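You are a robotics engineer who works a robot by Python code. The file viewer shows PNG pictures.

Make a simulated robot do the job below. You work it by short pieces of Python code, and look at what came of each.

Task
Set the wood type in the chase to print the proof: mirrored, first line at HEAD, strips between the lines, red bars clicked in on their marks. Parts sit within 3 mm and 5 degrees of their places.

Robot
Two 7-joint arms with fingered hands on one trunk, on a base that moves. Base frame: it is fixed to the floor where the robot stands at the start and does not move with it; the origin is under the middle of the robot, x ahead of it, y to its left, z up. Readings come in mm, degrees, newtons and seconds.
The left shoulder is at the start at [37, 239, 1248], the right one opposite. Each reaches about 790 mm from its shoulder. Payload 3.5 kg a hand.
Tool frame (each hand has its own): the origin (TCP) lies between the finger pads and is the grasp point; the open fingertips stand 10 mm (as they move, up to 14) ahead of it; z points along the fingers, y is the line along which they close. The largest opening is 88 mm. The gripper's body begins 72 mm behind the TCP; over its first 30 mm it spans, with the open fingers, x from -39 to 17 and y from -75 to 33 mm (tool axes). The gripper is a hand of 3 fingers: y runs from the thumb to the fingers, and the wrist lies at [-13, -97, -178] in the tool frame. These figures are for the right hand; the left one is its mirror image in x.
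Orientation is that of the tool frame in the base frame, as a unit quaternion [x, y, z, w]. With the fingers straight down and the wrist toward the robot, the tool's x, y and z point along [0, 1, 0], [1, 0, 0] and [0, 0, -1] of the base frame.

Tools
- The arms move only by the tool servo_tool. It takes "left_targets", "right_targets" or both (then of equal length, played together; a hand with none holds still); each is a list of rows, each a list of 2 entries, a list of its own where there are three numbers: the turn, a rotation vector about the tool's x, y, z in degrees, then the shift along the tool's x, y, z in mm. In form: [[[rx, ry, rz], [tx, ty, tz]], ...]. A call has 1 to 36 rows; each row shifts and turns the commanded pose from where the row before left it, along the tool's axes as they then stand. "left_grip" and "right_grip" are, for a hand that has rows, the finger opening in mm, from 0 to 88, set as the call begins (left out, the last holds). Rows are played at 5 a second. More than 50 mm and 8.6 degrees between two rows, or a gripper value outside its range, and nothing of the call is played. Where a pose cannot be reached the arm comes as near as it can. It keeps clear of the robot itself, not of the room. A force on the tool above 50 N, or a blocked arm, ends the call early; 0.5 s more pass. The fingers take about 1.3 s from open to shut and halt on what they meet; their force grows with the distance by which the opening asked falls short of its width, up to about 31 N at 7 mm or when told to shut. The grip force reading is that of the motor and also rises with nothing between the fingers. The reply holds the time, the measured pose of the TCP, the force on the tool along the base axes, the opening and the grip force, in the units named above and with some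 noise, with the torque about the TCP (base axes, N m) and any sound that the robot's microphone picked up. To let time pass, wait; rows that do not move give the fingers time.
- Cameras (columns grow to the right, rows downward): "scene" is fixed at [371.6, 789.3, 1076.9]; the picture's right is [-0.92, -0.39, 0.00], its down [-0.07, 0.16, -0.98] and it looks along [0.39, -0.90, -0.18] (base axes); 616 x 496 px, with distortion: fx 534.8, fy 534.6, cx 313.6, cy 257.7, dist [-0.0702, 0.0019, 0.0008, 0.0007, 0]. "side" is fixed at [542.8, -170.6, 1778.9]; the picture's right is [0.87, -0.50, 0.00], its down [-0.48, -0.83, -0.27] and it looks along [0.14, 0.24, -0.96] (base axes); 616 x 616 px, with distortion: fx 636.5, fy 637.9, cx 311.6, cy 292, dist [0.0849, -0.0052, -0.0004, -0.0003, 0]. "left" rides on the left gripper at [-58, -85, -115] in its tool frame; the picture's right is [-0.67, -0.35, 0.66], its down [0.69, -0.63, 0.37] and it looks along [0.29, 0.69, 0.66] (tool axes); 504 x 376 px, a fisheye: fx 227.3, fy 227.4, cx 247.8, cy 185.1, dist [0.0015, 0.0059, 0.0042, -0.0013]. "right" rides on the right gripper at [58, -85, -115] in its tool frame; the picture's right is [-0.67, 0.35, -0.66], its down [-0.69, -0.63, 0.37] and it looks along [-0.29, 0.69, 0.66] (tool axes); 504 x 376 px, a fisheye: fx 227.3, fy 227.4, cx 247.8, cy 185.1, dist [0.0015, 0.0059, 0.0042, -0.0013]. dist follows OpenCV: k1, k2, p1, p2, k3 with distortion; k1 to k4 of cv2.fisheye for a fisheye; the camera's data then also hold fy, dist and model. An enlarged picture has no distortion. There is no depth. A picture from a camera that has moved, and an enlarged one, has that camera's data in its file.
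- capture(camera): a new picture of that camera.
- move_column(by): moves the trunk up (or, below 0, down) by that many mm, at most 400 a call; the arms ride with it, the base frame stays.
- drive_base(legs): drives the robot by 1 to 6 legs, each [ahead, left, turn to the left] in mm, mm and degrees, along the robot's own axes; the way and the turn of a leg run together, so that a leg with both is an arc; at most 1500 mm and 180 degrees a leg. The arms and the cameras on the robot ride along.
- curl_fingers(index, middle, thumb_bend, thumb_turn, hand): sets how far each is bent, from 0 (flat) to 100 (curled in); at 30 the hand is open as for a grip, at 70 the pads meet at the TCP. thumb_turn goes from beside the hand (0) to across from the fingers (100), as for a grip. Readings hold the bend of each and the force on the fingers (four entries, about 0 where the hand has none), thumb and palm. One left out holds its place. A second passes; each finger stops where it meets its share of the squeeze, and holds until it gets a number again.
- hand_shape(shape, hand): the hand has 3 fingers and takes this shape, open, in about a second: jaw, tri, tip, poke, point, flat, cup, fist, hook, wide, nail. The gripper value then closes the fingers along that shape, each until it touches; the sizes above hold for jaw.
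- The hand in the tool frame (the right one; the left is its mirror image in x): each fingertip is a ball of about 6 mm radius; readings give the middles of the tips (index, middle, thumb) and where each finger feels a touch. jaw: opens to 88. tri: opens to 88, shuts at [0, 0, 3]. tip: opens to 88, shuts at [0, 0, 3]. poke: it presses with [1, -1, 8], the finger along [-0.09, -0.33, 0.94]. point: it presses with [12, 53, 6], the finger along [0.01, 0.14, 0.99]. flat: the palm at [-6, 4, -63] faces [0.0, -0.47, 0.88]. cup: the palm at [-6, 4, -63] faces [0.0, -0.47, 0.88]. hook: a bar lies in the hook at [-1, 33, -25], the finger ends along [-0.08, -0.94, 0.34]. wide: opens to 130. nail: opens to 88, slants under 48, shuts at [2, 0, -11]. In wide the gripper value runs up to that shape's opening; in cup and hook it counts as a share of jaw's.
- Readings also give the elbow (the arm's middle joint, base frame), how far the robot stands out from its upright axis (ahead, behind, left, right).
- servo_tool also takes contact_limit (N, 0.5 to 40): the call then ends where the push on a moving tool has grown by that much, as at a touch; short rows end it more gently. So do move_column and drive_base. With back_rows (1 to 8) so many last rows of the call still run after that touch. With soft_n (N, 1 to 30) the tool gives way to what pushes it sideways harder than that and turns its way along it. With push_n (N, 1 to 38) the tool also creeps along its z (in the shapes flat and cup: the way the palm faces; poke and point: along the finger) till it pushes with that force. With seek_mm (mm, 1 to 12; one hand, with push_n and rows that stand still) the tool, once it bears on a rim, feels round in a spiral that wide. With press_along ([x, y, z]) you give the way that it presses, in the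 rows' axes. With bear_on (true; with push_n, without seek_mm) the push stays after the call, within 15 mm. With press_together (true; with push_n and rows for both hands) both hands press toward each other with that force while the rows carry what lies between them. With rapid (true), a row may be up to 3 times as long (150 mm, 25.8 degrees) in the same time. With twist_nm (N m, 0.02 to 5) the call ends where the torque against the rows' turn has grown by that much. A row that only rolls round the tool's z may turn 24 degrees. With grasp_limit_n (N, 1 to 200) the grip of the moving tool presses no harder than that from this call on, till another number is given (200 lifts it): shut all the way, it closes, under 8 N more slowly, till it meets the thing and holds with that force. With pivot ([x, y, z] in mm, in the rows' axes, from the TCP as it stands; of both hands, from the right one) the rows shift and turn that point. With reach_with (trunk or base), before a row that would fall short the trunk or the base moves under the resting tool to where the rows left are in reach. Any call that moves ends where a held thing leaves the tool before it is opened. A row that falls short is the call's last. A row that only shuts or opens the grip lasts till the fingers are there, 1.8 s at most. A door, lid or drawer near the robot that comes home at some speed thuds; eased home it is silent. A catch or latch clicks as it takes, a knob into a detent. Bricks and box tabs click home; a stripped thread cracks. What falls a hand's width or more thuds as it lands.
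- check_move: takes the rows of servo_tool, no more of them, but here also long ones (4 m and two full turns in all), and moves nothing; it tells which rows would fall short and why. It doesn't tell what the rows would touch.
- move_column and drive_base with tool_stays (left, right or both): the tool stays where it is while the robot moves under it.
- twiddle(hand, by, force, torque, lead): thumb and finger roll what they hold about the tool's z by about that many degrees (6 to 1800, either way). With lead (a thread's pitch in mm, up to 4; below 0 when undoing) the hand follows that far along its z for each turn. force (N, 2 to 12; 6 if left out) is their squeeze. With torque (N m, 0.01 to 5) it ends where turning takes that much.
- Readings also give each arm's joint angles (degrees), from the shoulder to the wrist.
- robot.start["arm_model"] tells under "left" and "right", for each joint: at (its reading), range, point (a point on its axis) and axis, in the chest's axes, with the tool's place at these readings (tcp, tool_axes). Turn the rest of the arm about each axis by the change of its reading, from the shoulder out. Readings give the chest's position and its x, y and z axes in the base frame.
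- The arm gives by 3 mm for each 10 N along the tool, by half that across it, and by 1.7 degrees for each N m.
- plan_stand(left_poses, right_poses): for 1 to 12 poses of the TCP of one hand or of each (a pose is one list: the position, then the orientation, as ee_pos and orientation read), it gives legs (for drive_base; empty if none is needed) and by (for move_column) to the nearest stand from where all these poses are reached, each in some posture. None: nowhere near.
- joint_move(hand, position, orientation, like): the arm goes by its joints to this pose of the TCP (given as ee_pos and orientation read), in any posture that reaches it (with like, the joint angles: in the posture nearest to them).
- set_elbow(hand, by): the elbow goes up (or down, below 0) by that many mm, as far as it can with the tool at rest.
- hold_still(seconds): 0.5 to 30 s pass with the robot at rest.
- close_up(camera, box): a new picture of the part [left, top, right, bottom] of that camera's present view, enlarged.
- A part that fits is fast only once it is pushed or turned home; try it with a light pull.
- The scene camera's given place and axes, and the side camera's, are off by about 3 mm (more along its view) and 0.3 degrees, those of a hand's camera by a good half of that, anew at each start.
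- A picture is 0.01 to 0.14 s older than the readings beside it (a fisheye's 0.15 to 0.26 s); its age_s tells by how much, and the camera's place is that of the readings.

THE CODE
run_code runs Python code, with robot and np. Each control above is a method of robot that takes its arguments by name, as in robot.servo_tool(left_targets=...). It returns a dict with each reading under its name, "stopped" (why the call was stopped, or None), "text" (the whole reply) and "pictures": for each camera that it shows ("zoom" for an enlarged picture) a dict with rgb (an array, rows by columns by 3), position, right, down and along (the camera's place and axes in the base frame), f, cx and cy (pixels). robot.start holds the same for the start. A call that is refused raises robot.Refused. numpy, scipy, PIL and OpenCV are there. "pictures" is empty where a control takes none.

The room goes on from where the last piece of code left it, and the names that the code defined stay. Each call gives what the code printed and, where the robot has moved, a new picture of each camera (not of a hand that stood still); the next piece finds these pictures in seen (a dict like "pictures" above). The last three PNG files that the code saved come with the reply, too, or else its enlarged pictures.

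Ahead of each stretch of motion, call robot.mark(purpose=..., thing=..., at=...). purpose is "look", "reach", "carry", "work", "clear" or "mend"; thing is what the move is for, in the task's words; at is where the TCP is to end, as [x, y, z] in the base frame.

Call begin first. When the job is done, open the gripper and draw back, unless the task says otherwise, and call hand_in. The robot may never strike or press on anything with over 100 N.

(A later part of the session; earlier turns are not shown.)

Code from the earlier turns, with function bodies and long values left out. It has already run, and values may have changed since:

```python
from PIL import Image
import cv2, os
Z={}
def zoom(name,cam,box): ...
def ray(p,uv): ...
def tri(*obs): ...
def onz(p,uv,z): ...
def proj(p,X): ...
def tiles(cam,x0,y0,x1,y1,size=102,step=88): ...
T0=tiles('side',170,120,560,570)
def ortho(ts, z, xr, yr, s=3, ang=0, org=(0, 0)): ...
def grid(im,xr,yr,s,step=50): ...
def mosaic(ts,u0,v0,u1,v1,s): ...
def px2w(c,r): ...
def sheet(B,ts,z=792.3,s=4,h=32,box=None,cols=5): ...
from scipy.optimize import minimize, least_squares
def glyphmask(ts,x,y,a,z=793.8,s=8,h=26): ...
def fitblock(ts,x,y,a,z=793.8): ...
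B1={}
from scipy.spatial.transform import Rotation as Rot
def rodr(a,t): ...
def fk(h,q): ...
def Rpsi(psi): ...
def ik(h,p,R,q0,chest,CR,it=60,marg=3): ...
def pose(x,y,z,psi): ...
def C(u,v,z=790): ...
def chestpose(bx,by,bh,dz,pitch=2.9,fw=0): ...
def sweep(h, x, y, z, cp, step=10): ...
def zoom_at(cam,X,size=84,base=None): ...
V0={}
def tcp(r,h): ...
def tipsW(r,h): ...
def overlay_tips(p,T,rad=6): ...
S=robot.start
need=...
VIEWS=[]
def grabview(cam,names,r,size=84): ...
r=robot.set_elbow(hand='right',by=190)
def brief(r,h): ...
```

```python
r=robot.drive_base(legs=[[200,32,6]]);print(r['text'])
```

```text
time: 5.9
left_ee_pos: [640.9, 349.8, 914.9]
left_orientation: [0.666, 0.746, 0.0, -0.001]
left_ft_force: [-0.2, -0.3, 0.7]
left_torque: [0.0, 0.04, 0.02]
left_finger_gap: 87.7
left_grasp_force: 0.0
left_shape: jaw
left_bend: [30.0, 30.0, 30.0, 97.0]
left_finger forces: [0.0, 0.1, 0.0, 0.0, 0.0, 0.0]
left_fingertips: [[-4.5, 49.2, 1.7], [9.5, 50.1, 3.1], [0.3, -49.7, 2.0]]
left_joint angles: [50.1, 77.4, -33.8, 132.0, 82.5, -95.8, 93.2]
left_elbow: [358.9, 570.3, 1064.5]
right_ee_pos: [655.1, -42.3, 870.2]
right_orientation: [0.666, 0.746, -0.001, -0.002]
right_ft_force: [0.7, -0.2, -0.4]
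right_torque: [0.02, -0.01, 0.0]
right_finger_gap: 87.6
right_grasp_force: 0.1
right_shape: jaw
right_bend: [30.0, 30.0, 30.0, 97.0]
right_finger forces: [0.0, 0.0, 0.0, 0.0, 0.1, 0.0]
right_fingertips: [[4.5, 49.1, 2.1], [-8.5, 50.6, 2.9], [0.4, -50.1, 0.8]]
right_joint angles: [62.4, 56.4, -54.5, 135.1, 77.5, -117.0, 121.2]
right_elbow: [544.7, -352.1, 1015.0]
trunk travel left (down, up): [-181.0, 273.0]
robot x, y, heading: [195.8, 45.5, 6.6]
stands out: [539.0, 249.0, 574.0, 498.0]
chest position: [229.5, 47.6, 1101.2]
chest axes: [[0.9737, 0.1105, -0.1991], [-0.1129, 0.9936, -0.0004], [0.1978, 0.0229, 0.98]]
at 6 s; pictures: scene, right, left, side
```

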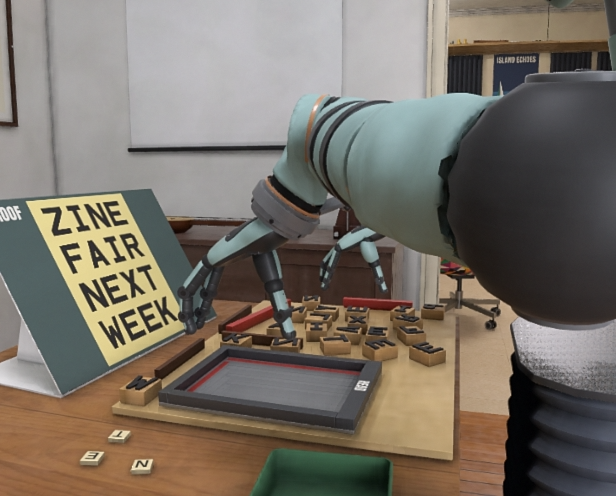

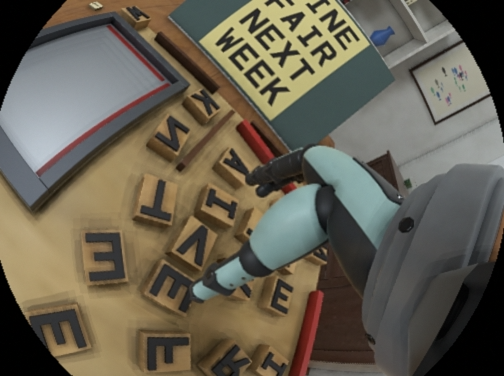

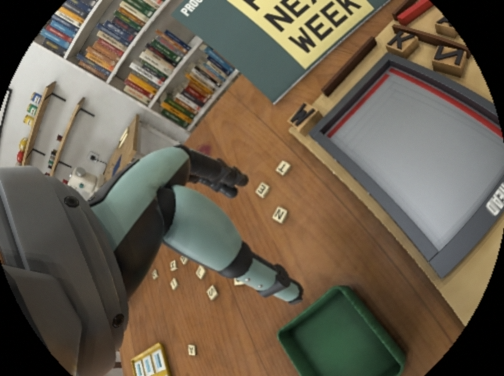

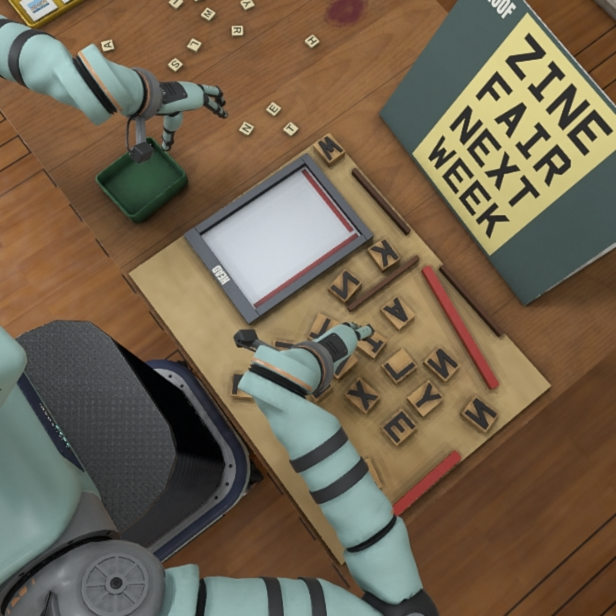

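```python
for cam in('left','right'): grabview(cam,list(B1),r)
LAST=r
SS=5;HH=27
def soft(im):
    im=im.astype(float);return np.clip((0.42-(im[...,0]-im[...,2])/(im[...,0]+8))/0.34,0,1)*(im.mean(2)<120)
def soft(im):
    im=im.astype(float);rb=im[...,0]-im[...,2]
    return np.clip((45-rb)/36,0,1)*np.clip((130-im.mean(2))/20,0,1)
TPL={}
for k,(x,y,a) in B1.items():
    im=ortho(T0,793.8,(-HH,HH),(-HH,HH),SS,a,(x,y));s=soft(im)
    rr,cc=np.mgrid[:s.shape[0],:s.shape[1]]
    s*=(abs(rr-HH*SS)<20.3*SS)&(abs(cc-HH*SS)<16.5*SS)
    TPL[k]=s.astype(np.float32)
# cleaner E, N, I templates from the most vertical views
for k,src in dict(E1='E4',E2='E4',E3='E4',I1='I2',N1='N2').items():TPL[k]=TPL[src]
def matchblock(ts,k,x,y,a,z=793.8,ret=False,search=6):
    im=ortho(ts,z,(-HH-6,HH+6),(-HH-6,HH+6),SS,a,(x,y));s=soft(im).astype(np.float32)
    valid=(im.sum(2)>0).astype(np.float32)
    d=np.array([x,y,z])-ts[0]['position'];par=d[:2]/abs(d[2])*2.6
    t=np.radians(a);pu,pv=par@[np.cos(t),np.sin(t)],par@[-np.sin(t),np.cos(t)]
    T=np.pad(TPL[k],6*SS);n=T.shape[0];c0=(HH+6)*SS
    Tw=np.zeros_like(T)
    for f in np.linspace(-.5,.5,7):
        Tw=np.maximum(Tw,cv2.warpAffine(T,np.float32([[1,0,-f*pv*SS],[0,1,-f*pu*SS]]),(n,n)))
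    M=cv2.dilate((Tw>0.5).astype(np.uint8),np.ones((15,15))).astype(np.float32)
    def warp(I,p):
        A=cv2.getRotationMatrix2D((c0,c0),-p[2],1);A[:,2]+=A[:,:2]@[p[1]*SS,p[0]*SS]
        return cv2.warpAffine(I,A,(n,n),flags=cv2.INTER_CUBIC)
    idx=M>0
    best=None
    sb=cv2.GaussianBlur(s,(0,0),4);Tb=cv2.GaussianBlur(Tw,(0,0),4)
    ys,xs=np.nonzero(idx)
    for du in range(-search,search+1,2):
        for dv in range(-search,search+1,2):
            e=np.mean((sb[np.clip(ys-du*SS,0,n-1),np.clip(xs-dv*SS,0,n-1)]-Tb[idx])**2)
            if best is None or e<best[0]:best=(e,[du,dv,0])
    p=np.array(best[1],float)
    for sg in(4,1.5):
        sb=cv2.GaussianBlur(s,(0,0),sg);Tb=cv2.GaussianBlur(Tw,(0,0),sg)
        for it in range(6):
            f=lambda p:(warp(sb,p)-Tb)[idx]
            e=f(p);J=np.stack([(f(p+dp)-f(p-dp))/(2*dp.sum()) for dp in np.diag([.2,.2,.4])],1)
            w=1/(1+(e/0.3)**2)
            st=-np.linalg.solve(J.T@(J*w[:,None])+1e-3*np.eye(3),J.T@(e*w));p+=np.clip(st,-2,2)
    err=float(np.sqrt(np.mean(f(p)**2)))
    out=np.array([x+p[0]*np.cos(t)-p[1]*np.sin(t),y+p[0]*np.sin(t)+p[1]*np.cos(t),a+p[2]])
    return out,err
# sign check
x,y,a=B1['F'];print(B1['F'],matchblock(T0,'F',x+2,y-3,a+3))
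for V in VIEWS:
    V['obs']={}
    for k,p in V['z'].items():
        o,e=matchblock([p],k,*B1[k]);V['obs'][k]=(o,e)
    print(V['cam'],V['base']['position'])
    print('  ',' '.join(f"{k}:{(o-B1[k]).round(1).tolist()}/{e:.2f}" for k,(o,e) in V['obs'].items() if e<0.2))
Image.fromarray(np.zeros((8,8,3),np.uint8)).save('o1.png')
```

```text
[np.float64(563.4763517389612), np.float64(-87.32074249083632), np.float64(124.09999999999997)] (array([563.47, -87.33, 124.11]), 0.029532533138990402)
left [ 390.8  197.2 1168.7]
   Z:[-2.9, 1.4, -0.4]/0.20 I1:[-2.5, 2.3, 1.2]/0.18 I2:[-0.6, 3.6, 1.3]/0.19 E2:[-1.0, 2.1, -0.4]/0.15 E3:[-0.7, 1.4, -0.0]/0.14 E4:[0.1, 1.4, 0.1]/0.14 R:[-0.1, 3.0, 0.5]/0.18 T:[-1.6, 1.9, 0.8]/0.17 V:[-1.9, 2.4, 0.1]/0.18
right [ 360.5  -78.3 1126.5]
   W:[-2.4, -3.9, 0.1]/0.20 K:[-1.9, -2.2, -0.5]/0.16 A:[-1.8, -1.4, 0.2]/0.15 N1:[-1.8, -0.7, 0.2]/0.12 Z:[-1.4, -2.4, -0.2]/0.14 I1:[-1.4, -1.7, 0.4]/0.10 I2:[-0.3, -0.3, 0.2]/0.09 E1:[-0.9, -0.7, -0.5]/0.12 E2:[-0.1, -1.6, 0.1]/0.10 E3:[-0.4, -2.3, 0.1]/0.09 E4:[0.2, -2.5, 0.1]/0.08 F:[-0.0, -1.6, -0.0]/0.07 R:[-0.1, -1.0, 0.0]/0.07 X:[-0.8, -1.3, 0.0]/0.07 T:[-0.9, -2.1, 0.0]/0.12 L:[-1.2, -0.7, 0.2]/0.11 Y:[-1.3, -0.6, -0.0]/0.10 V:[-0.7, -1.6, 0.0]/0.10 P:[0.1, 0.0, 0.3]/0.19
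left [ 389.8  197.4 1031.8]
   K:[-5.2, 1.3, 0.1]/0.19 Z:[-3.6, 1.0, 0.0]/0.19 I1:[-3.2, 2.1, 0.8]/0.16 E2:[-1.2, 1.6, -0.8]/0.15 E3:[-1.4, 1.2, 0.5]/0.14 E4:[-1.1, 1.3, 0.3]/0.17 F:[-1.5, 1.8, 0.1]/0.15 T:[-2.4, 1.8, 0.9]/0.17 V:[-2.3, 2.1, 0.2]/0.13
right [360.4 -78.9 987.6]
   A:[-7.5, -1.6, 0.5]/0.18 N1:[-7.5, -0.2, 0.0]/0.13 N2:[-7.4, 1.0, -0.2]/0.18 Z:[-6.2, -3.0, -0.5]/0.17 I1:[-6.3, -1.8, 0.6]/0.14 E1:[-5.3, 0.1, -0.2]/0.19 E2:[-3.8, -1.9, 0.1]/0.13 E3:[-4.1, -2.9, 0.3]/0.10 E4:[-2.8, -3.1, 0.1]/0.10 F:[-3.2, -1.8, -0.0]/0.09 X:[-5.0, -0.9, 0.1]/0.07 T:[-4.8, -2.5, 0.1]/0.14 L:[-6.2, -0.6, 0.0]/0.14 Y:[-6.3, 0.3, 0.3]/0.13 V:[-4.7, -1.8, 0.0]/0.12
left [ 562.6  281.6 1029.5]
   W:[-2.0, -1.1, 0.1]/0.18 Z:[-0.8, 0.5, 0.3]/0.20
right [564.5   6.2 985.7]
   K:[-2.9, -2.6, 0.2]/0.12 A:[-2.2, -1.5, 0.0]/0.16 Z:[-1.7, -2.6, 0.2]/0.12 I1:[-1.4, -1.1, 0.4]/0.08 E1:[-0.6, 0.5, 0.1]/0.11 E2:[0.2, -1.2, 0.1]/0.19 E3:[0.3, -2.1, 0.1]/0.10 E4:[1.5, -2.1, 0.3]/0.11 T:[-0.5, -1.8, 0.1]/0.10 V:[-0.6, -1.2, -0.2]/0.10
at 6 s; pictures: o1.png
```

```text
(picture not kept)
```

```python
NAMES=list(B1)
def camR(p): 
    M=np.stack([p['right'],p['down'],p['along']],1);u,_,vt=np.linalg.svd(M);return u@vt
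def corr(p,e):
    q=dict(p);R=camR(p);R2=R@Rot.from_rotvec(np.radians(e[3:6])).as_matrix()
    q['position']=np.array(p['position'])+R@e[:3];q['right'],q['down'],q['along']=R2.T;return q
def camdir(p,X):
    d=camR(p).T@(np.array(X)-p['position']);return d/np.linalg.norm(d)
def pixdir(p,uv):
    o,d=ray(p,uv);return camR(p).T@d
PS=S['pictures']
CH_OBS={'HL':[('s_chaseB',(46,102)),('c_chaseR',(325,378))],'HR':[('s_chaseB',(379,559)),('c_chaseR',(446,123))],'FL':[('s_chaseA',(175,106)),('c_chaseL',(239,279))],
'iHL':[('s_chaseB',(121,92)),('c_chaseR',(255,345))],'iHR':[('s_chaseB',(412,483)),('c_chaseR',(373,131))],'iFR':[('s_chaseA',(436,493)),('c_chaseL',(545,91))],'Wc':[('s_chaseA',(280,14)),('c_chaseL',(67,268))]}
def run_ba(emax=0.185,verbose=True):
    obs=[]
    for k in NAMES: obs.append(('side',-1,PS['side'],k,camdir(PS['side'],[*B1[k][:2],793.8]),0.15))
    for i,V in enumerate(VIEWS):
        for k,(o,e) in V['obs'].items():
            if e<emax: obs.append((V['cam'],i,V['base'],k,V['dirs'][k] if 'dirs' in V else camdir(V['base'],[o[0],o[1],793.8]),0.1+1.2*e))
    nv=len(VIEWS);nb=len(NAMES);cams=['side','scene','left','right']
    chk=list(CH_OBS)
    def unpack(x):
        E=dict(zip(cams,x[:24].reshape(4,6)));z=x[24];P=x[25:25+2*nb].reshape(nb,2);W=x[25+2*nb:25+2*nb+6*nv].reshape(nv,6);Q=x[25+2*nb+6*nv:].reshape(-1,2);return E,z,P,W,Q
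    Rs={id(o[2]):camR(o[2]) for o in obs}
    chd={k:[(('side' if n[0]=='s' else 'scene'),pixdir(Z[n],uv)) for n,uv in v] for k,v in CH_OBS.items()}
    def res(x):
        E,z,P,W,Q=unpack(x);out=[];cache={}
        for c,i,p,k,d,sg in obs:
            if (c,i) not in cache:
                e=E[c]+(W[i] if i>=0 else 0);R=Rs[id(p)];cache[c,i]=(p['position']+R@e[:3],R@Rot.from_rotvec(np.radians(e[3:])).as_matrix())
            o,R=cache[c,i];X=np.r_[P[NAMES.index(k)],z]-o;out.append(np.cross(X,R@d)/sg)
        for j,k in enumerate(chk):
            for c,d in chd[k]:
                q=corr(PS[c],E[c]);out.append(np.cross(np.r_[Q[j],z-1.4]-q['position'],camR(q)@d)/0.5)
        for c in cams:
            s=np.array([2.5,2.5,4,.25,.25,.25])*(1 if c in('side','scene') else .55);out.append(E[c]/s)
        out.append((W/np.array([.3,.3,.3,.05,.05,.05])).ravel())
        return np.concatenate(out)
    x0=np.r_[np.zeros(24),793.8,np.array([B1[k][:2] for k in NAMES]).ravel(),np.zeros(6*nv),np.array([tri(*CH_OBS[k])[0][:2] for k in chk]).ravel()]
    so=least_squares(res,x0,loss='soft_l1')
    E,z,P,W,Q=unpack(so.x);cov=np.linalg.inv(so.jac.T@so.jac);sd=np.sqrt(np.diag(cov))
    if verbose:
        print('rms',np.sqrt(np.mean(so.fun**2)),'z',z,'+-',sd[24],'xy sd',sd[25+10:25+12])
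        for c in cams:print(c,E[c])
        print('view noise',np.abs(W).max(0))
        print({k:(P[i]-B1[k][:2]).round(1).tolist() for i,k in enumerate(NAMES)})
    return E,z,{k:np.r_[P[i],B1[k][2]] for i,k in enumerate(NAMES)},dict(zip(chk,Q))
E,ZG,BP,CQ=run_ba();print(CQ)
```

```text
rms 0.4070772220717052 z 792.364207349674 +- 1.5201514515878176 xy sd [1.51 1.19]
side [ 0.17  0.71  2.04 -0.03  0.05 -0.04]
scene [ 0.05  3.91  1.8   0.22 -0.    0.11]
left [-0.04 -0.25 -0.65  0.09 -0.   -0.03]
right [ 0.14 -1.08 -1.08 -0.08  0.04  0.04]
view noise [0.24 0.5  0.35 0.05 0.07 0.04]
{'W': [0.2, -1.5], 'K': [0.4, -1.2], 'A': [0.4, -1.1], 'N1': [0.5, -1.1], 'N2': [0.6, -1.1], 'Z': [0.4, -1.2], 'I1': [0.4, -1.1], 'I2': [0.6, -1.0], 'E1': [0.6, -1.1], 'E2': [0.7, -1.2], 'E3': [0.6, -1.3], 'E4': [0.6, -1.4], 'F': [0.6, -1.3], 'R': [0.7, -1.2], 'X': [0.5, -1.2], 'T': [0.6, -1.1], 'L': [0.5, -1.0], 'Y': [0.6, -1.1], 'V': [0.5, -1.1], 'P': [0.7, -1.1]}
{'HL': array([549.35, 260.07]), 'HR': array([570.59,  74.75]), 'FL': array([799.15, 288.89]), 'iHL': array([571.86, 250.98]), 'iHR': array([590.81,  90.91]), 'iFR': array([803.89, 115.57]), 'Wc': array([850.72, 302.3 ])}
at 6 s; pictures: none, as the robot has not moved
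```

```python
from scipy.spatial.transform import Slerp
def psi_of(R): return np.degrees(np.arctan2(R[1,1],R[0,1]))
def Rpt(psi,tilt=0):
    # tilt>0 lifts the thumb side
    return Rpsi(psi)@Rot.from_euler('x',tilt,degrees=True).as_matrix()
def rows_from(P,R,poses):
    rows=[]
    for p,Q in poses:
        rows.append([np.degrees(Rot.from_matrix(R.T@Q).as_rotvec()).round(4).tolist(),(R.T@(p-P)).round(3).tolist()]);P,R=p,Q
    return rows
def curve(pts,rad=25):
    # polyline with rounded corners, densely sampled
    pts=[np.array(p,float) for p in pts];pp=[pts[0]]
    for p in pts[1:]:
        if np.linalg.norm(p-pp[-1])>1e-6:pp.append(p)
    pts=pp
    if len(pts)==1:return np.array([pts[0],pts[0]+1e-6])
    out=[pts[0]]
    for i in range(1,len(pts)-1):
        a,b,c=pts[i-1:i+2];la,lc=np.linalg.norm(b-a),np.linalg.norm(c-b)
        s=b+(a-b)/la*min(rad,la*.5);e=b+(c-b)/lc*min(rad,lc*.5)
        for t in np.linspace(0,1,12):out.append((1-t)**2*s+2*t*(1-t)*b+t*t*e)
    out.append(pts[-1]);return np.array(out)
def plan(P,R,pts,psi1=None,tilt1=0,turn=(0,0),vmax=42,v0=12,v1=8,rad=25,psi0=None,wmax=8.3):
    # turn: mm of way at the start and end that are free of turning
    cv=curve([P]+list(pts),rad);s=np.r_[0,np.cumsum(np.linalg.norm(np.diff(cv,axis=0),axis=1))];L=s[-1]
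    a0=psi_of(R) if psi0 is None else psi0+((psi_of(R)-psi0+180)%360-180)
    if psi1 is None:psi1=a0
    D0=Rot.from_matrix(Rpsi(a0).T@R).as_rotvec();D1=np.radians([tilt1,0,0])
    tot=np.hypot(psi1-a0,np.degrees(np.linalg.norm(D1-D0)))
    sa,sb=turn[0],max(L-turn[1],turn[0]+1e-3)
    g=np.linspace(0,L,600);f=np.clip((g-sa)/(sb-sa),0,1)
    v=np.minimum(vmax,np.minimum(np.sqrt(v0**2+2*14*g),np.sqrt(v1**2+2*9*(L-g))))
    dt=np.maximum(np.diff(g)/v[1:],np.diff(f)*tot/wmax);T=np.r_[0,np.cumsum(dt)];n=max(1,int(np.ceil(T[-1])))
    poses=[]
    for t in np.linspace(0,T[-1],n+1)[1:]:
        gg=np.interp(t,T,g);ff=np.interp(t,T,f)
        p=np.array([np.interp(gg,s,cv[:,i]) for i in range(3)])
        poses.append((p,Rpsi(a0+(psi1-a0)*ff)@Rot.from_rotvec(D0+(D1-D0)*ff).as_matrix()))
    return poses
def servo(**kw):
    global LAST
    LAST=robot.servo_tool(**kw)
    return LAST
def extra(r):
    return [l for l in r['text'].split('\n') if not l.startswith(('left_','right_','time','trunk travel','robot x','stands out','chest'))]
def brief(r,h):
    P,R=tcp(r,h)
    print(f"t={r['time']} stop={r['stopped']} {h}",P,f"psi {psi_of(R):.1f}",'F',r[h+'_ft_force'],'gap',r[h+'_finger_gap'],'gf',r[h+'_grasp_force'],'elb',r[h+'_elbow'],extra(r))
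ZERO=[[0,0,0],[0,0,0]]
def pad(a,n): return a+[ZERO]*(n-len(a))
P,R=tcp(LAST,'right');tz=BP['Z']
rr=rows_from(P,R,plan(P,R,[[tz[0],tz[1],850],[tz[0],tz[1],822]],psi1=tz[2]-180,turn=(0,15)))
P,R=tcp(LAST,'left')
rl=rows_from(P,R,plan(P,R,[[720,480,985]],psi1=6.5))
n=max(len(rr),len(rl));rr=pad(rr,n);rl=pad(rl,n)
print(robot.check_move(right_targets=rr,left_targets=rl)['text'])
print(n,tz)
```

```text
every row is in reach
left fingertips at the last pose, as now bent (base frame): [[768.0, 480.0, 985.0], [767.0, 494.0, 984.0], [669.0, 473.0, 986.0]]
right fingertips at the last pose, as now bent (base frame): [[780.0, 75.0, 822.0], [785.0, 62.0, 821.0], [688.0, 37.0, 823.0]]
7 [735.35  54.16 199.6 ]
at 6 s; pictures: scene, side
```

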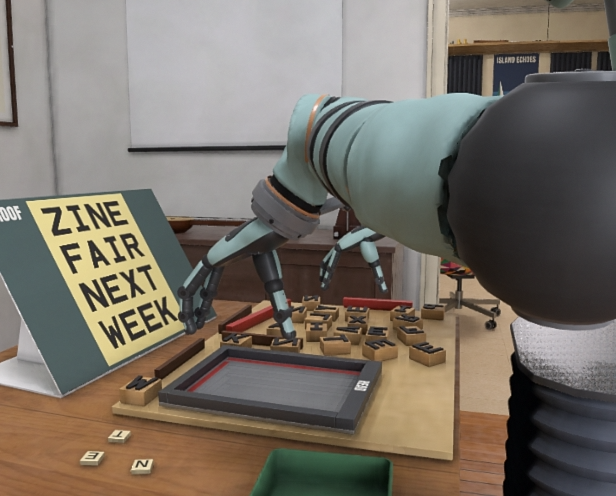

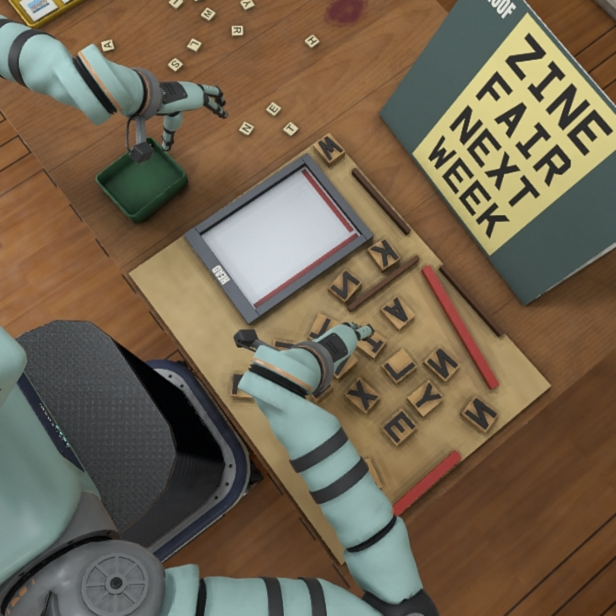

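```python
robot.mark(purpose='reach',thing='type block Z',at=[735,54,788])
r=servo(right_targets=rr,left_targets=rl,right_grip=54)
brief(r,'right');brief(r,'left');print(r['right_fingertips'],r['right_joint angles'])
def observe(cam,names,r,add=True):
    grabview(cam,names,r);V=VIEWS[-1];V['obs']={}
    for k,p in V['z'].items():
        o,e=matchblock([p],k,*BP[k]);V['obs'][k]=(o,e)
    print('  ',' '.join(f"{k}:{(o-BP[k]).round(1).tolist()}/{e:.2f}" for k,(o,e) in V['obs'].items() if e<0.22))
observe('right',NAMES,r)
E,ZG,BP,CQ=run_ba()
P,R=tcp(r,'right')
a=overlay_tips(zoom_at('scene',P+[0,0,10],104),tipsW(r,'right'));b=overlay_tips(zoom_at('right',P+[0,0,-15],170),tipsW(r,'right'))
Image.fromarray(np.hstack([a,b[:500]])).save('o1.png')
```

```text
t=8.5 stop=None right [735.4  54.7 823.9] psi 19.6 F [0.1, -0.9, -0.8] gap 54.1 gf 0.1 elb [570.7, -269.2, 973.5] ["left joints allow a turn about the tool's z of: [100.0, -80.0]", "right joints allow a turn about the tool's z of: [50.0, -290.0]"]
t=8.5 stop=None left [719.3 480.1 985.6] psi 6.5 F [0.3, -1.5, -0.9] gap 87.7 gf 0.0 elb [353.0, 576.2, 1088.8] ["left joints allow a turn about the tool's z of: [100.0, -80.0]", "right joints allow a turn about the tool's z of: [50.0, -290.0]"]
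[[4.9, 31.4, 3.4], [-9.4, 32.9, 3.5], [0.0, -34.1, 2.7]] [65.4, 38.5, -57.0, 106.5, 62.2, -95.2, 90.1]
   W:[-1.9, -1.8, 0.6]/0.14 N1:[-1.3, 2.9, -0.1]/0.13 Z:[-0.7, 0.3, 0.3]/0.19 I1:[-0.4, 1.8, 0.3]/0.07 T:[0.3, 1.1, 0.3]/0.09
rms 0.4237378127324767 z 792.832641416234 +- 1.5762187191258359 xy sd [1.48 1.14]
side [-0.07  1.31  1.95  0.01  0.02 -0.03]
scene [0.31 3.65 1.19 0.22 0.01 0.1 ]
left [-0.32  0.16 -1.23  0.08 -0.   -0.02]
right [-0.16 -0.89 -1.76 -0.07  0.02  0.05]
view noise [0.27 0.74 0.36 0.05 0.08 0.04]
{'W': [-0.5, -1.0], 'K': [-0.4, -0.8], 'A': [-0.4, -0.7], 'N1': [-0.3, -0.6], 'N2': [-0.3, -0.5], 'Z': [-0.3, -0.8], 'I1': [-0.3, -0.7], 'I2': [-0.1, -0.5], 'E1': [-0.2, -0.6], 'E2': [0.0, -0.8], 'E3': [-0.1, -0.9], 'E4': [-0.0, -0.9], 'F': [-0.1, -0.8], 'R': [0.0, -0.7], 'X': [-0.2, -0.7], 'T': [-0.1, -0.7], 'L': [-0.2, -0.5], 'Y': [-0.2, -0.5], 'V': [-0.2, -0.7], 'P': [0.0, -0.5]}
at 8 s; pictures: scene, right, left, side, o1.png
```

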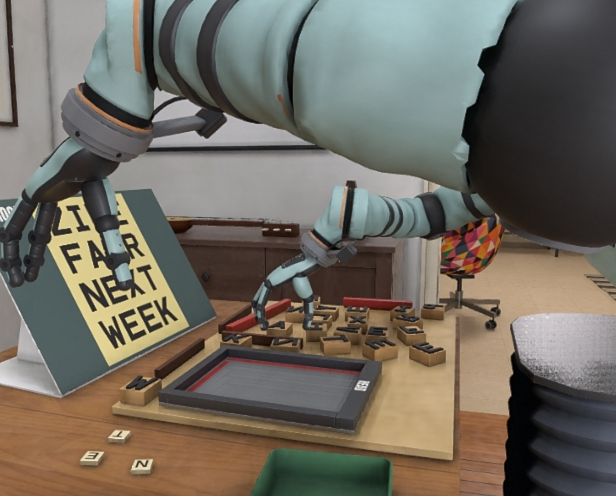

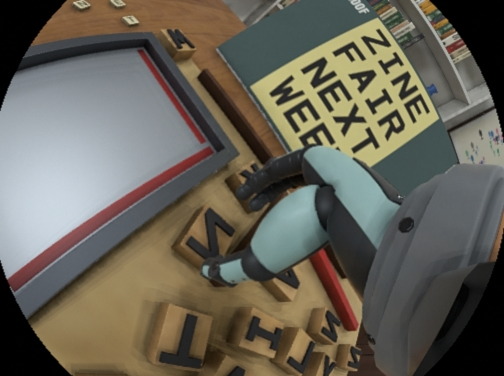

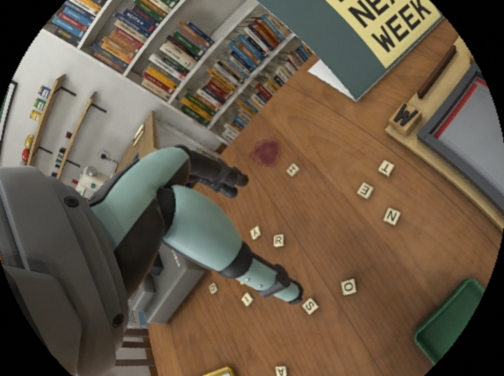

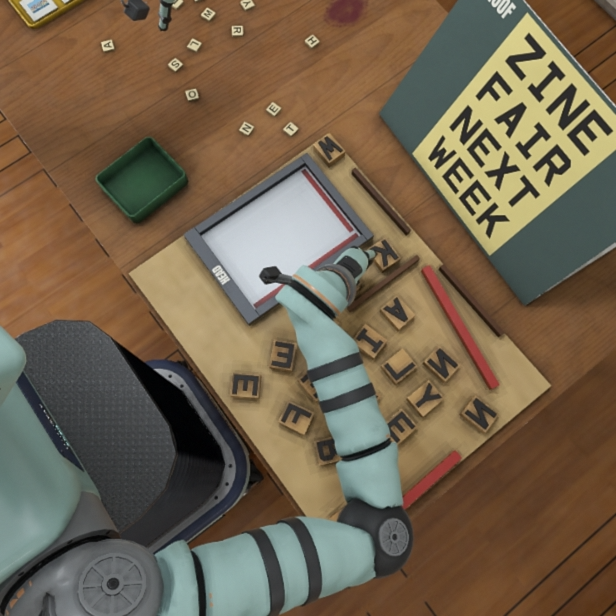

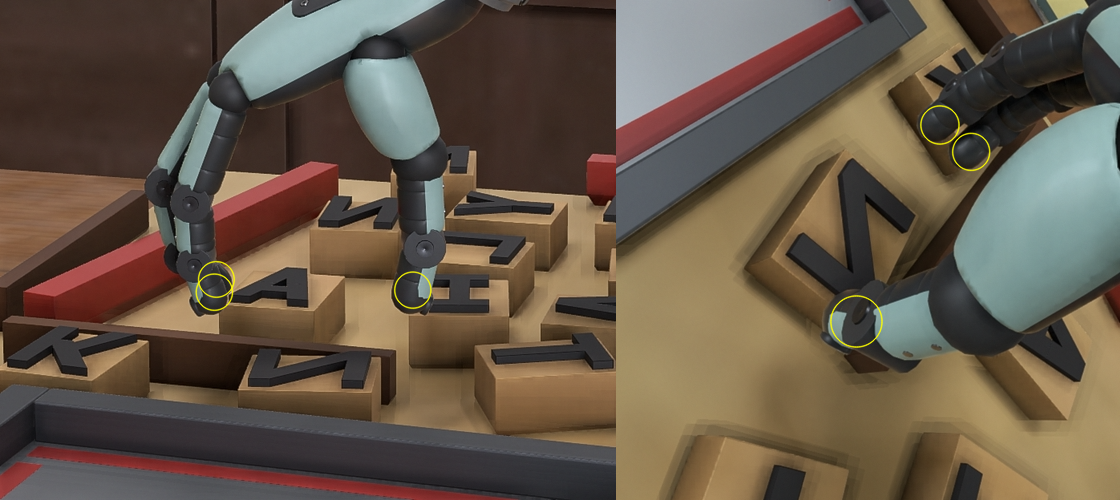

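```python
def move(h,pts,psi1=None,grip=None,tilt1=0,turn=(0,0),kw={},still=0,**pk):
    P,R=tcp(LAST,h);rows=rows_from(P,R,plan(P,R,pts,psi1,tilt1,turn,**pk))+[ZERO]*still
    a={h+'_targets':rows,**kw}
    if grip is not None:a[h+'_grip']=grip
    r=servo(**a);brief(r,h);return r
def grip(h,g,lim=None,n=1):
    a={h+'_targets':[ZERO]*n,h+'_grip':g}
    if lim:a['grasp_limit_n']=lim
    r=servo(**a);brief(r,h);print('   tips',r[h+'_fingertips'],r[h+'_finger forces']);return r
def ydir(psi): return np.array([np.cos(np.radians(psi)),np.sin(np.radians(psi)),0])
tz=BP['Z'];g=np.r_[tz[:2],789]+0.7*ydir(19.6)
r=move('right',[g],19.6,kw=dict(contact_limit=4))
r=grip('right',36,10)
P,R=tcp(r,'right')
pz=zoom_at('right',P+[0,0,4],150);o,e=matchblock([corr(pz,E['right'])],'Z',*BP['Z'],z=ZG);print(o,e,o-BP['Z'])
a=overlay_tips(zoom_at('scene',P+[0,0,10],104),tipsW(r,'right'));b=overlay_tips(pz,tipsW(r,'right'))
Image.fromarray(np.hstack([a,b[:500]])).save('o1.png');print(r['text'])
```

```text
t=10.3 stop=None right [734.8  54.1 787.8] psi 19.6 F [0.0, 0.4, -0.2] gap 54.1 gf 0.1 elb [564.8, -268.5, 958.7] ["right joints allow a turn about the tool's z of: [60.0, -160.0]"]
t=11.8 stop=None right [734.8  54.1 788. ] psi 19.6 F [-0.5, -0.2, 0.2] gap 37.9 gf 9.9 elb [564.8, -268.5, 958.7] ["right joints allow a turn about the tool's z of: [60.0, -160.0]"]
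   tips [[4.9, 24.9, 4.5], [-8.9, 24.1, 2.9], [0.6, -26.5, 2.6]] [5.8, 4.0, 0.0, 0.0, 9.5, 0.0]
[734.65  54.27 198.8 ] 0.2958521544933319 [ 0.05 -0.31 -0.8 ]
time: 11.8
left_ee_pos: [719.3, 480.1, 985.5]
left_orientation: [0.666, 0.746, 0.0, -0.002]
left_ft_force: [-0.7, 0.7, -1.5]
left_mean force: [-0.13, 0.08, -0.08]
left_torque: [0.02, -0.01, 0.03]
left_finger_gap: 87.7
left_grasp_force: 0.0
left_shape: jaw
left_bend: [30.0, 30.0, 30.0, 97.0]
left_finger forces: [0.1, 0.0, 0.1, 0.0, 0.1, 0.0]
left_fingertips: [[-4.5, 49.2, 1.7], [9.5, 50.1, 3.1], [0.3, -49.7, 2.0]]
left_joint angles: [54.7, 81.3, -26.3, 101.8, 95.9, -87.0, 58.2]
left_elbow: [353.0, 576.2, 1088.8]
right_ee_pos: [734.8, 54.1, 788.0]
right_orientation: [0.576, 0.817, 0.001, 0.002]
right_ft_force: [-0.5, -0.2, 0.2]
right_mean force: [0.05, 0.16, -0.13]
right_torque: [-0.03, 0.0, -0.01]
right_finger_gap: 37.9
right_grasp_force: 9.9
right_shape: jaw
right_bend: [52.0, 52.0, 53.0, 100.0]
right_finger forces: [5.8, 4.0, 0.0, 0.0, 9.5, 0.0]
right_fingertips: [[4.9, 24.9, 4.5], [-8.9, 24.1, 2.9], [0.6, -26.5, 2.6]]
right_touch: [[5.1, 22.0, 3.9], [-9.0, 21.0, 2.6], [0.4, -23.1, 2.8]]
right_joint angles: [62.2, 37.2, -58.8, 104.1, 56.4, -90.7, 88.5]
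right_elbow: [564.8, -268.5, 958.7]
right joints allow a turn about the tool's z of: [60.0, -160.0]
trunk travel left (down, up): [-181.0, 273.0]
robot x, y, heading: [195.7, 45.4, 6.6]
stands out: [633.0, 249.0, 579.0, 413.0]
chest position: [230.4, 48.2, 1102.8]
chest axes: [[0.9736, 0.1104, -0.1997], [-0.1128, 0.9936, -0.001], [0.1983, 0.0235, 0.9799]]
at 12 s; pictures: scene, right, side, o1.png
```

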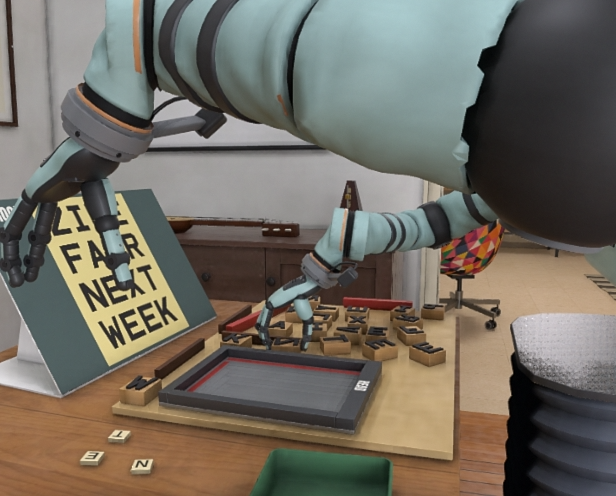

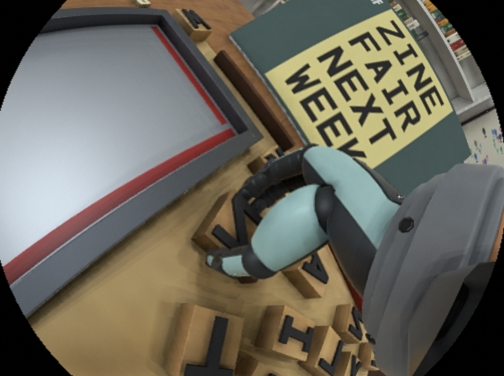

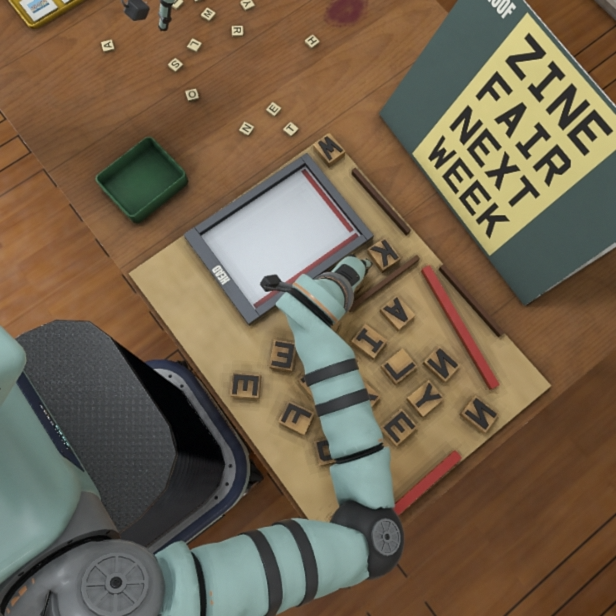

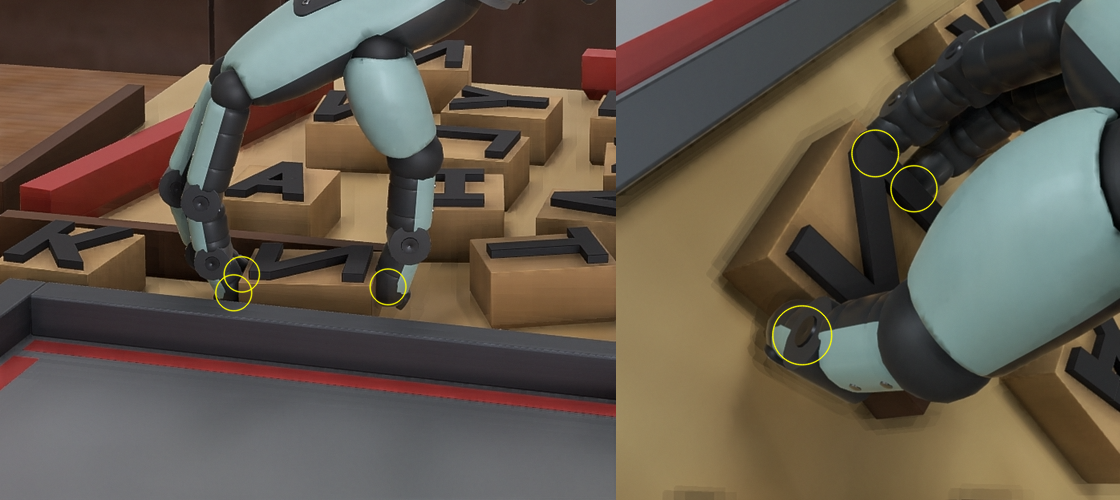

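```python
def inhand_view(h,r,ztop_tool,wh=(36,44),cy=-0.8,s=8,half=36,size=150):
    # view of the plane of the held thing's top, in the tool frame: up = tool y, left = tool x
    P,R=tcp(r,h);p=corr(zoom_at(h,P+R@np.array([0,0,ztop_tool]),size),E[h])
    q=dict(p);F=np.array([[0,1,0],[1,0,0],[0,0,-1.]])@R.T
    q['position']=F@(p['position']-P)
    for a in('right','down','along'):q[a]=F@p[a]
    im=ortho([q],-ztop_tool,(-half,half),(-half,half),s).copy()
    raw=im.copy()
    cv2.rectangle(im,(int((half-wh[0]/2)*s),int((half-cy-wh[1]/2)*s)),(int((half+wh[0]/2)*s),int((half-cy+wh[1]/2)*s)),(0,255,255),1)
    return im,q,raw
im,q,raw=inhand_view('right',r,-(ZG-1.3-788.0))
im2,_,_=inhand_view('right',r,-(ZG+1.3-788.0),wh=(30,38))
Image.fromarray(np.hstack([im,im2])).save('o1.png')
```

```text
at 12 s; pictures: o1.png
```

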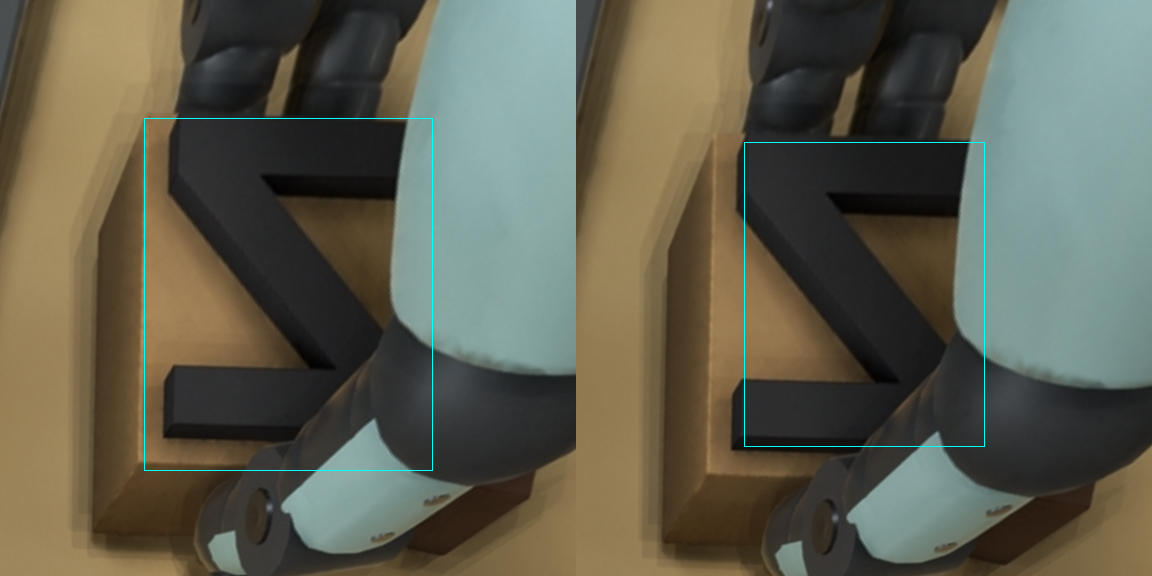

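```python
org=(570.8,251.0);ang=6.6
def toC(X):
    t=np.radians(ang);d=np.array(X[:2])-org;return np.array([d@[np.cos(t),np.sin(t)],d@[-np.sin(t),np.cos(t)]])
robot.mark(purpose='carry',thing='type block Z',at=C(39,-19,792).round().tolist())
P,R=tcp(LAST,'right')
r=move('right',[[P[0],P[1],835],C(40,-23,835),C(40,-23,812)],ang+1.1,turn=(15,15))
def chaseview(ps,z,ur,vr,s=5,lines=True):
    im=ortho(ps,z,ur,vr,s,ang,org).copy()
    if lines:
        cv2.rectangle(im,(int((vr[1]-0)*s),int((ur[1]-216.7)*s)),(int((vr[1]+160.7)*s),int(ur[1]*s)),(0,255,255),1)
    return grid(im,ur,vr,s,10)
def handtiles(h,Xs,size=130):
    base=robot.capture(camera=h)['pictures'][h]
    return [corr(zoom_at(h,X,size,base),E[h]) for X in Xs]+[]
ps=handtiles('right',[C(0,0,792),C(40,0,792),C(100,0,792),C(0,-60,792),C(0,-130,792),C(200,0,792)])
Image.fromarray(chaseview(ps,ZG-1.4,(-30,230),(-175,30),4)).save('o1.png')
print(toC(tcp(r,'right')[0]))
```

```text
t=14.1 stop=None right [614.6 233.9 813.8] psi 7.9 F [-0.3, 0.0, -0.4] gap 37.9 gf 8.5 elb [555.6, -77.9, 957.7] ["right joints allow a turn about the tool's z of: [30.0, -170.0]"]
[ 41.54 -22.02]
at 14 s; pictures: scene, right, side, o1.png
```

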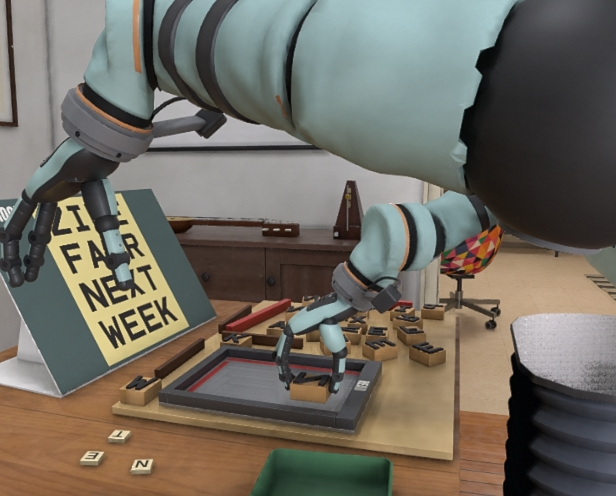

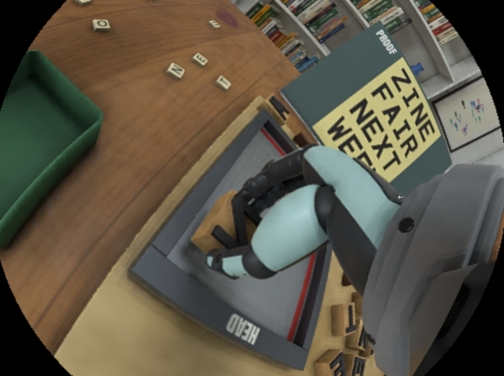

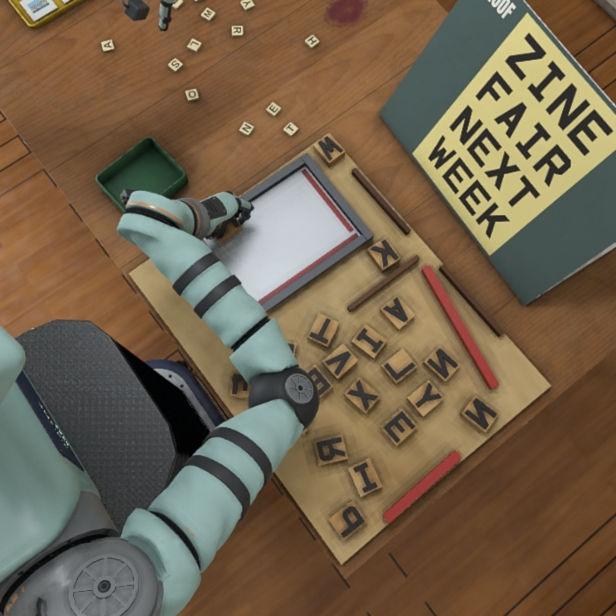

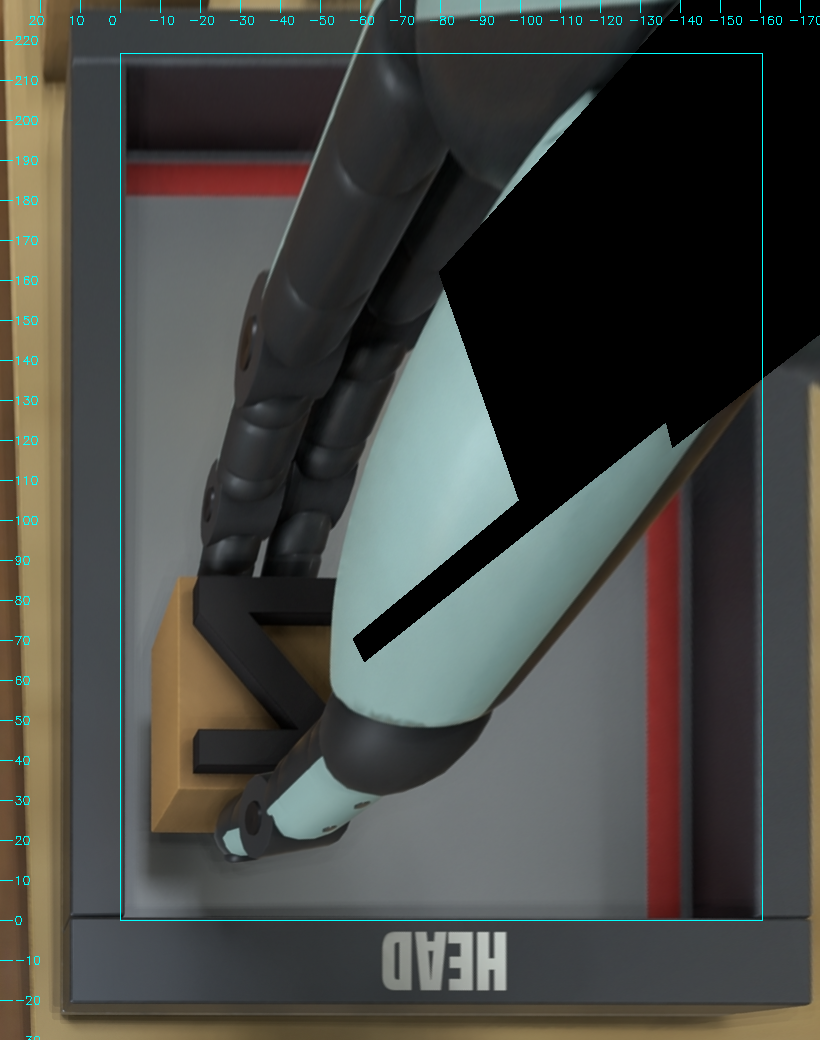

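```python
r=move('right',[C(40,-22,789.5)],ang+1.1,kw=dict(contact_limit=2.5),v1=3)
print(toC(tcp(r,'right')[0]),r['right_fingertips'],r['right_finger forces'],r['right_torque'])
```

```text
t=15.7 stop=stopped in row 3 (right hand): the force on the tool changed by as much as was asked; the commanded pose now lies on the row's line, as far along as the tool got right [614.1 232.6 795.3] psi 7.4 F [-0.1, -0.9, 0.1] gap 38.3 gf 8.8 elb [552.3, -78.4, 949.7] ["right joints allow a turn about the tool's z of: [30.0, -160.0]", "stopped in row 3 (right hand): the force on the tool changed by as much as was asked; the commanded pose now lies on the row's line, as far along as the tool got"]
[ 40.9  -23.25] [[4.0, 24.7, 4.9], [-8.9, 25.8, 3.2], [0.1, -25.9, 2.2]] [5.2, 3.7, 0.0, 0.0, 8.8, 0.0] [-0.04, 0.01, 0.01]
at 16 s; pictures: scene, right, side
```

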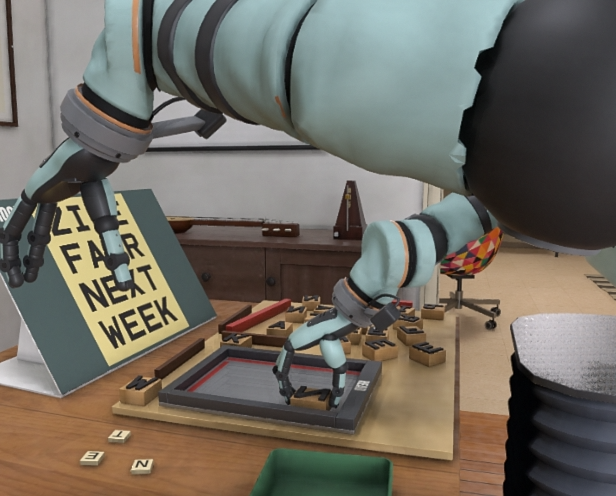

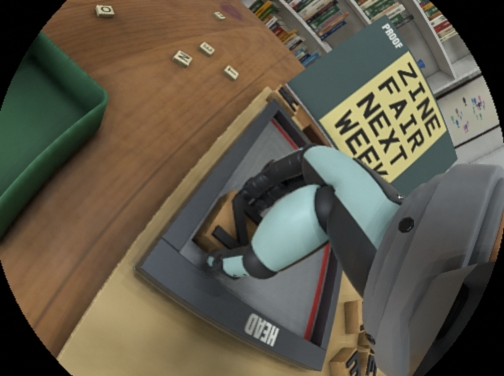

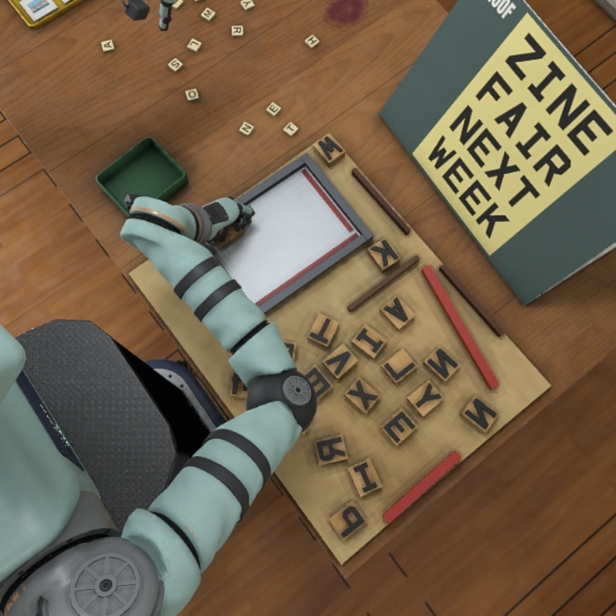

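```python
r=LAST;P,R=tcp(r,'right')
im,q,raw=inhand_view('right',r,-(ZG-1.3-788.0))
a=zoom_at('scene',P+[0,0,0],104)['rgb'];b=zoom_at('side',P,104)['rgb']
Image.fromarray(np.hstack([im[:500],a,b[58:558]])).save('o1.png');print(r['text'])
```

```text
time: 15.7
left_ee_pos: [719.5, 480.2, 985.3]
left_orientation: [0.666, 0.746, 0.0, -0.002]
left_ft_force: [-0.3, 0.0, 0.6]
left_torque: [-0.03, 0.01, 0.02]
left_finger_gap: 87.7
left_grasp_force: 0.2
left_shape: jaw
left_bend: [30.0, 30.0, 30.0, 97.0]
left_finger forces: [0.1, 0.0, 0.1, 0.1, 0.0, 0.0]
left_fingertips: [[-4.5, 49.2, 1.7], [9.5, 50.1, 3.1], [0.3, -49.7, 2.0]]
left_joint angles: [54.9, 81.2, -26.4, 101.9, 95.9, -87.2, 58.4]
left_elbow: [356.3, 573.3, 1091.5]
right_ee_pos: [614.1, 232.6, 795.3]
right_orientation: [0.66, 0.751, -0.002, -0.002]
right_ft_force: [-0.1, -0.9, 0.1]
right_torque: [-0.04, 0.01, 0.01]
right_finger_gap: 38.3
right_grasp_force: 8.8
right_shape: jaw
right_bend: [52.0, 52.0, 53.0, 100.0]
right_finger forces: [5.2, 3.7, 0.0, 0.0, 8.8, 0.0]
right_fingertips: [[4.0, 24.7, 4.9], [-8.9, 25.8, 3.2], [0.1, -25.9, 2.2]]
right_touch: [[3.8, 22.2, 4.0], [-9.0, 22.0, 3.9], [0.2, -21.9, 2.4]]
right_joint angles: [72.5, 2.7, -69.1, 90.3, 63.2, -123.2, 131.2]
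right_elbow: [552.3, -78.4, 949.7]
right joints allow a turn about the tool's z of: [30.0, -160.0]
trunk travel left (down, up): [-181.0, 273.0]
robot x, y, heading: [195.7, 45.4, 6.6]
stands out: [633.0, 249.0, 580.0, 307.0]
chest position: [228.9, 48.9, 1101.1]
chest axes: [[0.9736, 0.1102, -0.1999], [-0.1128, 0.9936, -0.002], [0.1984, 0.0245, 0.9798]]
stopped in row 3 (right hand): the force on the tool changed by as much as was asked; the commanded pose now lies on the row's line, as far along as the tool got
at 16 s; pictures: o1.png
```

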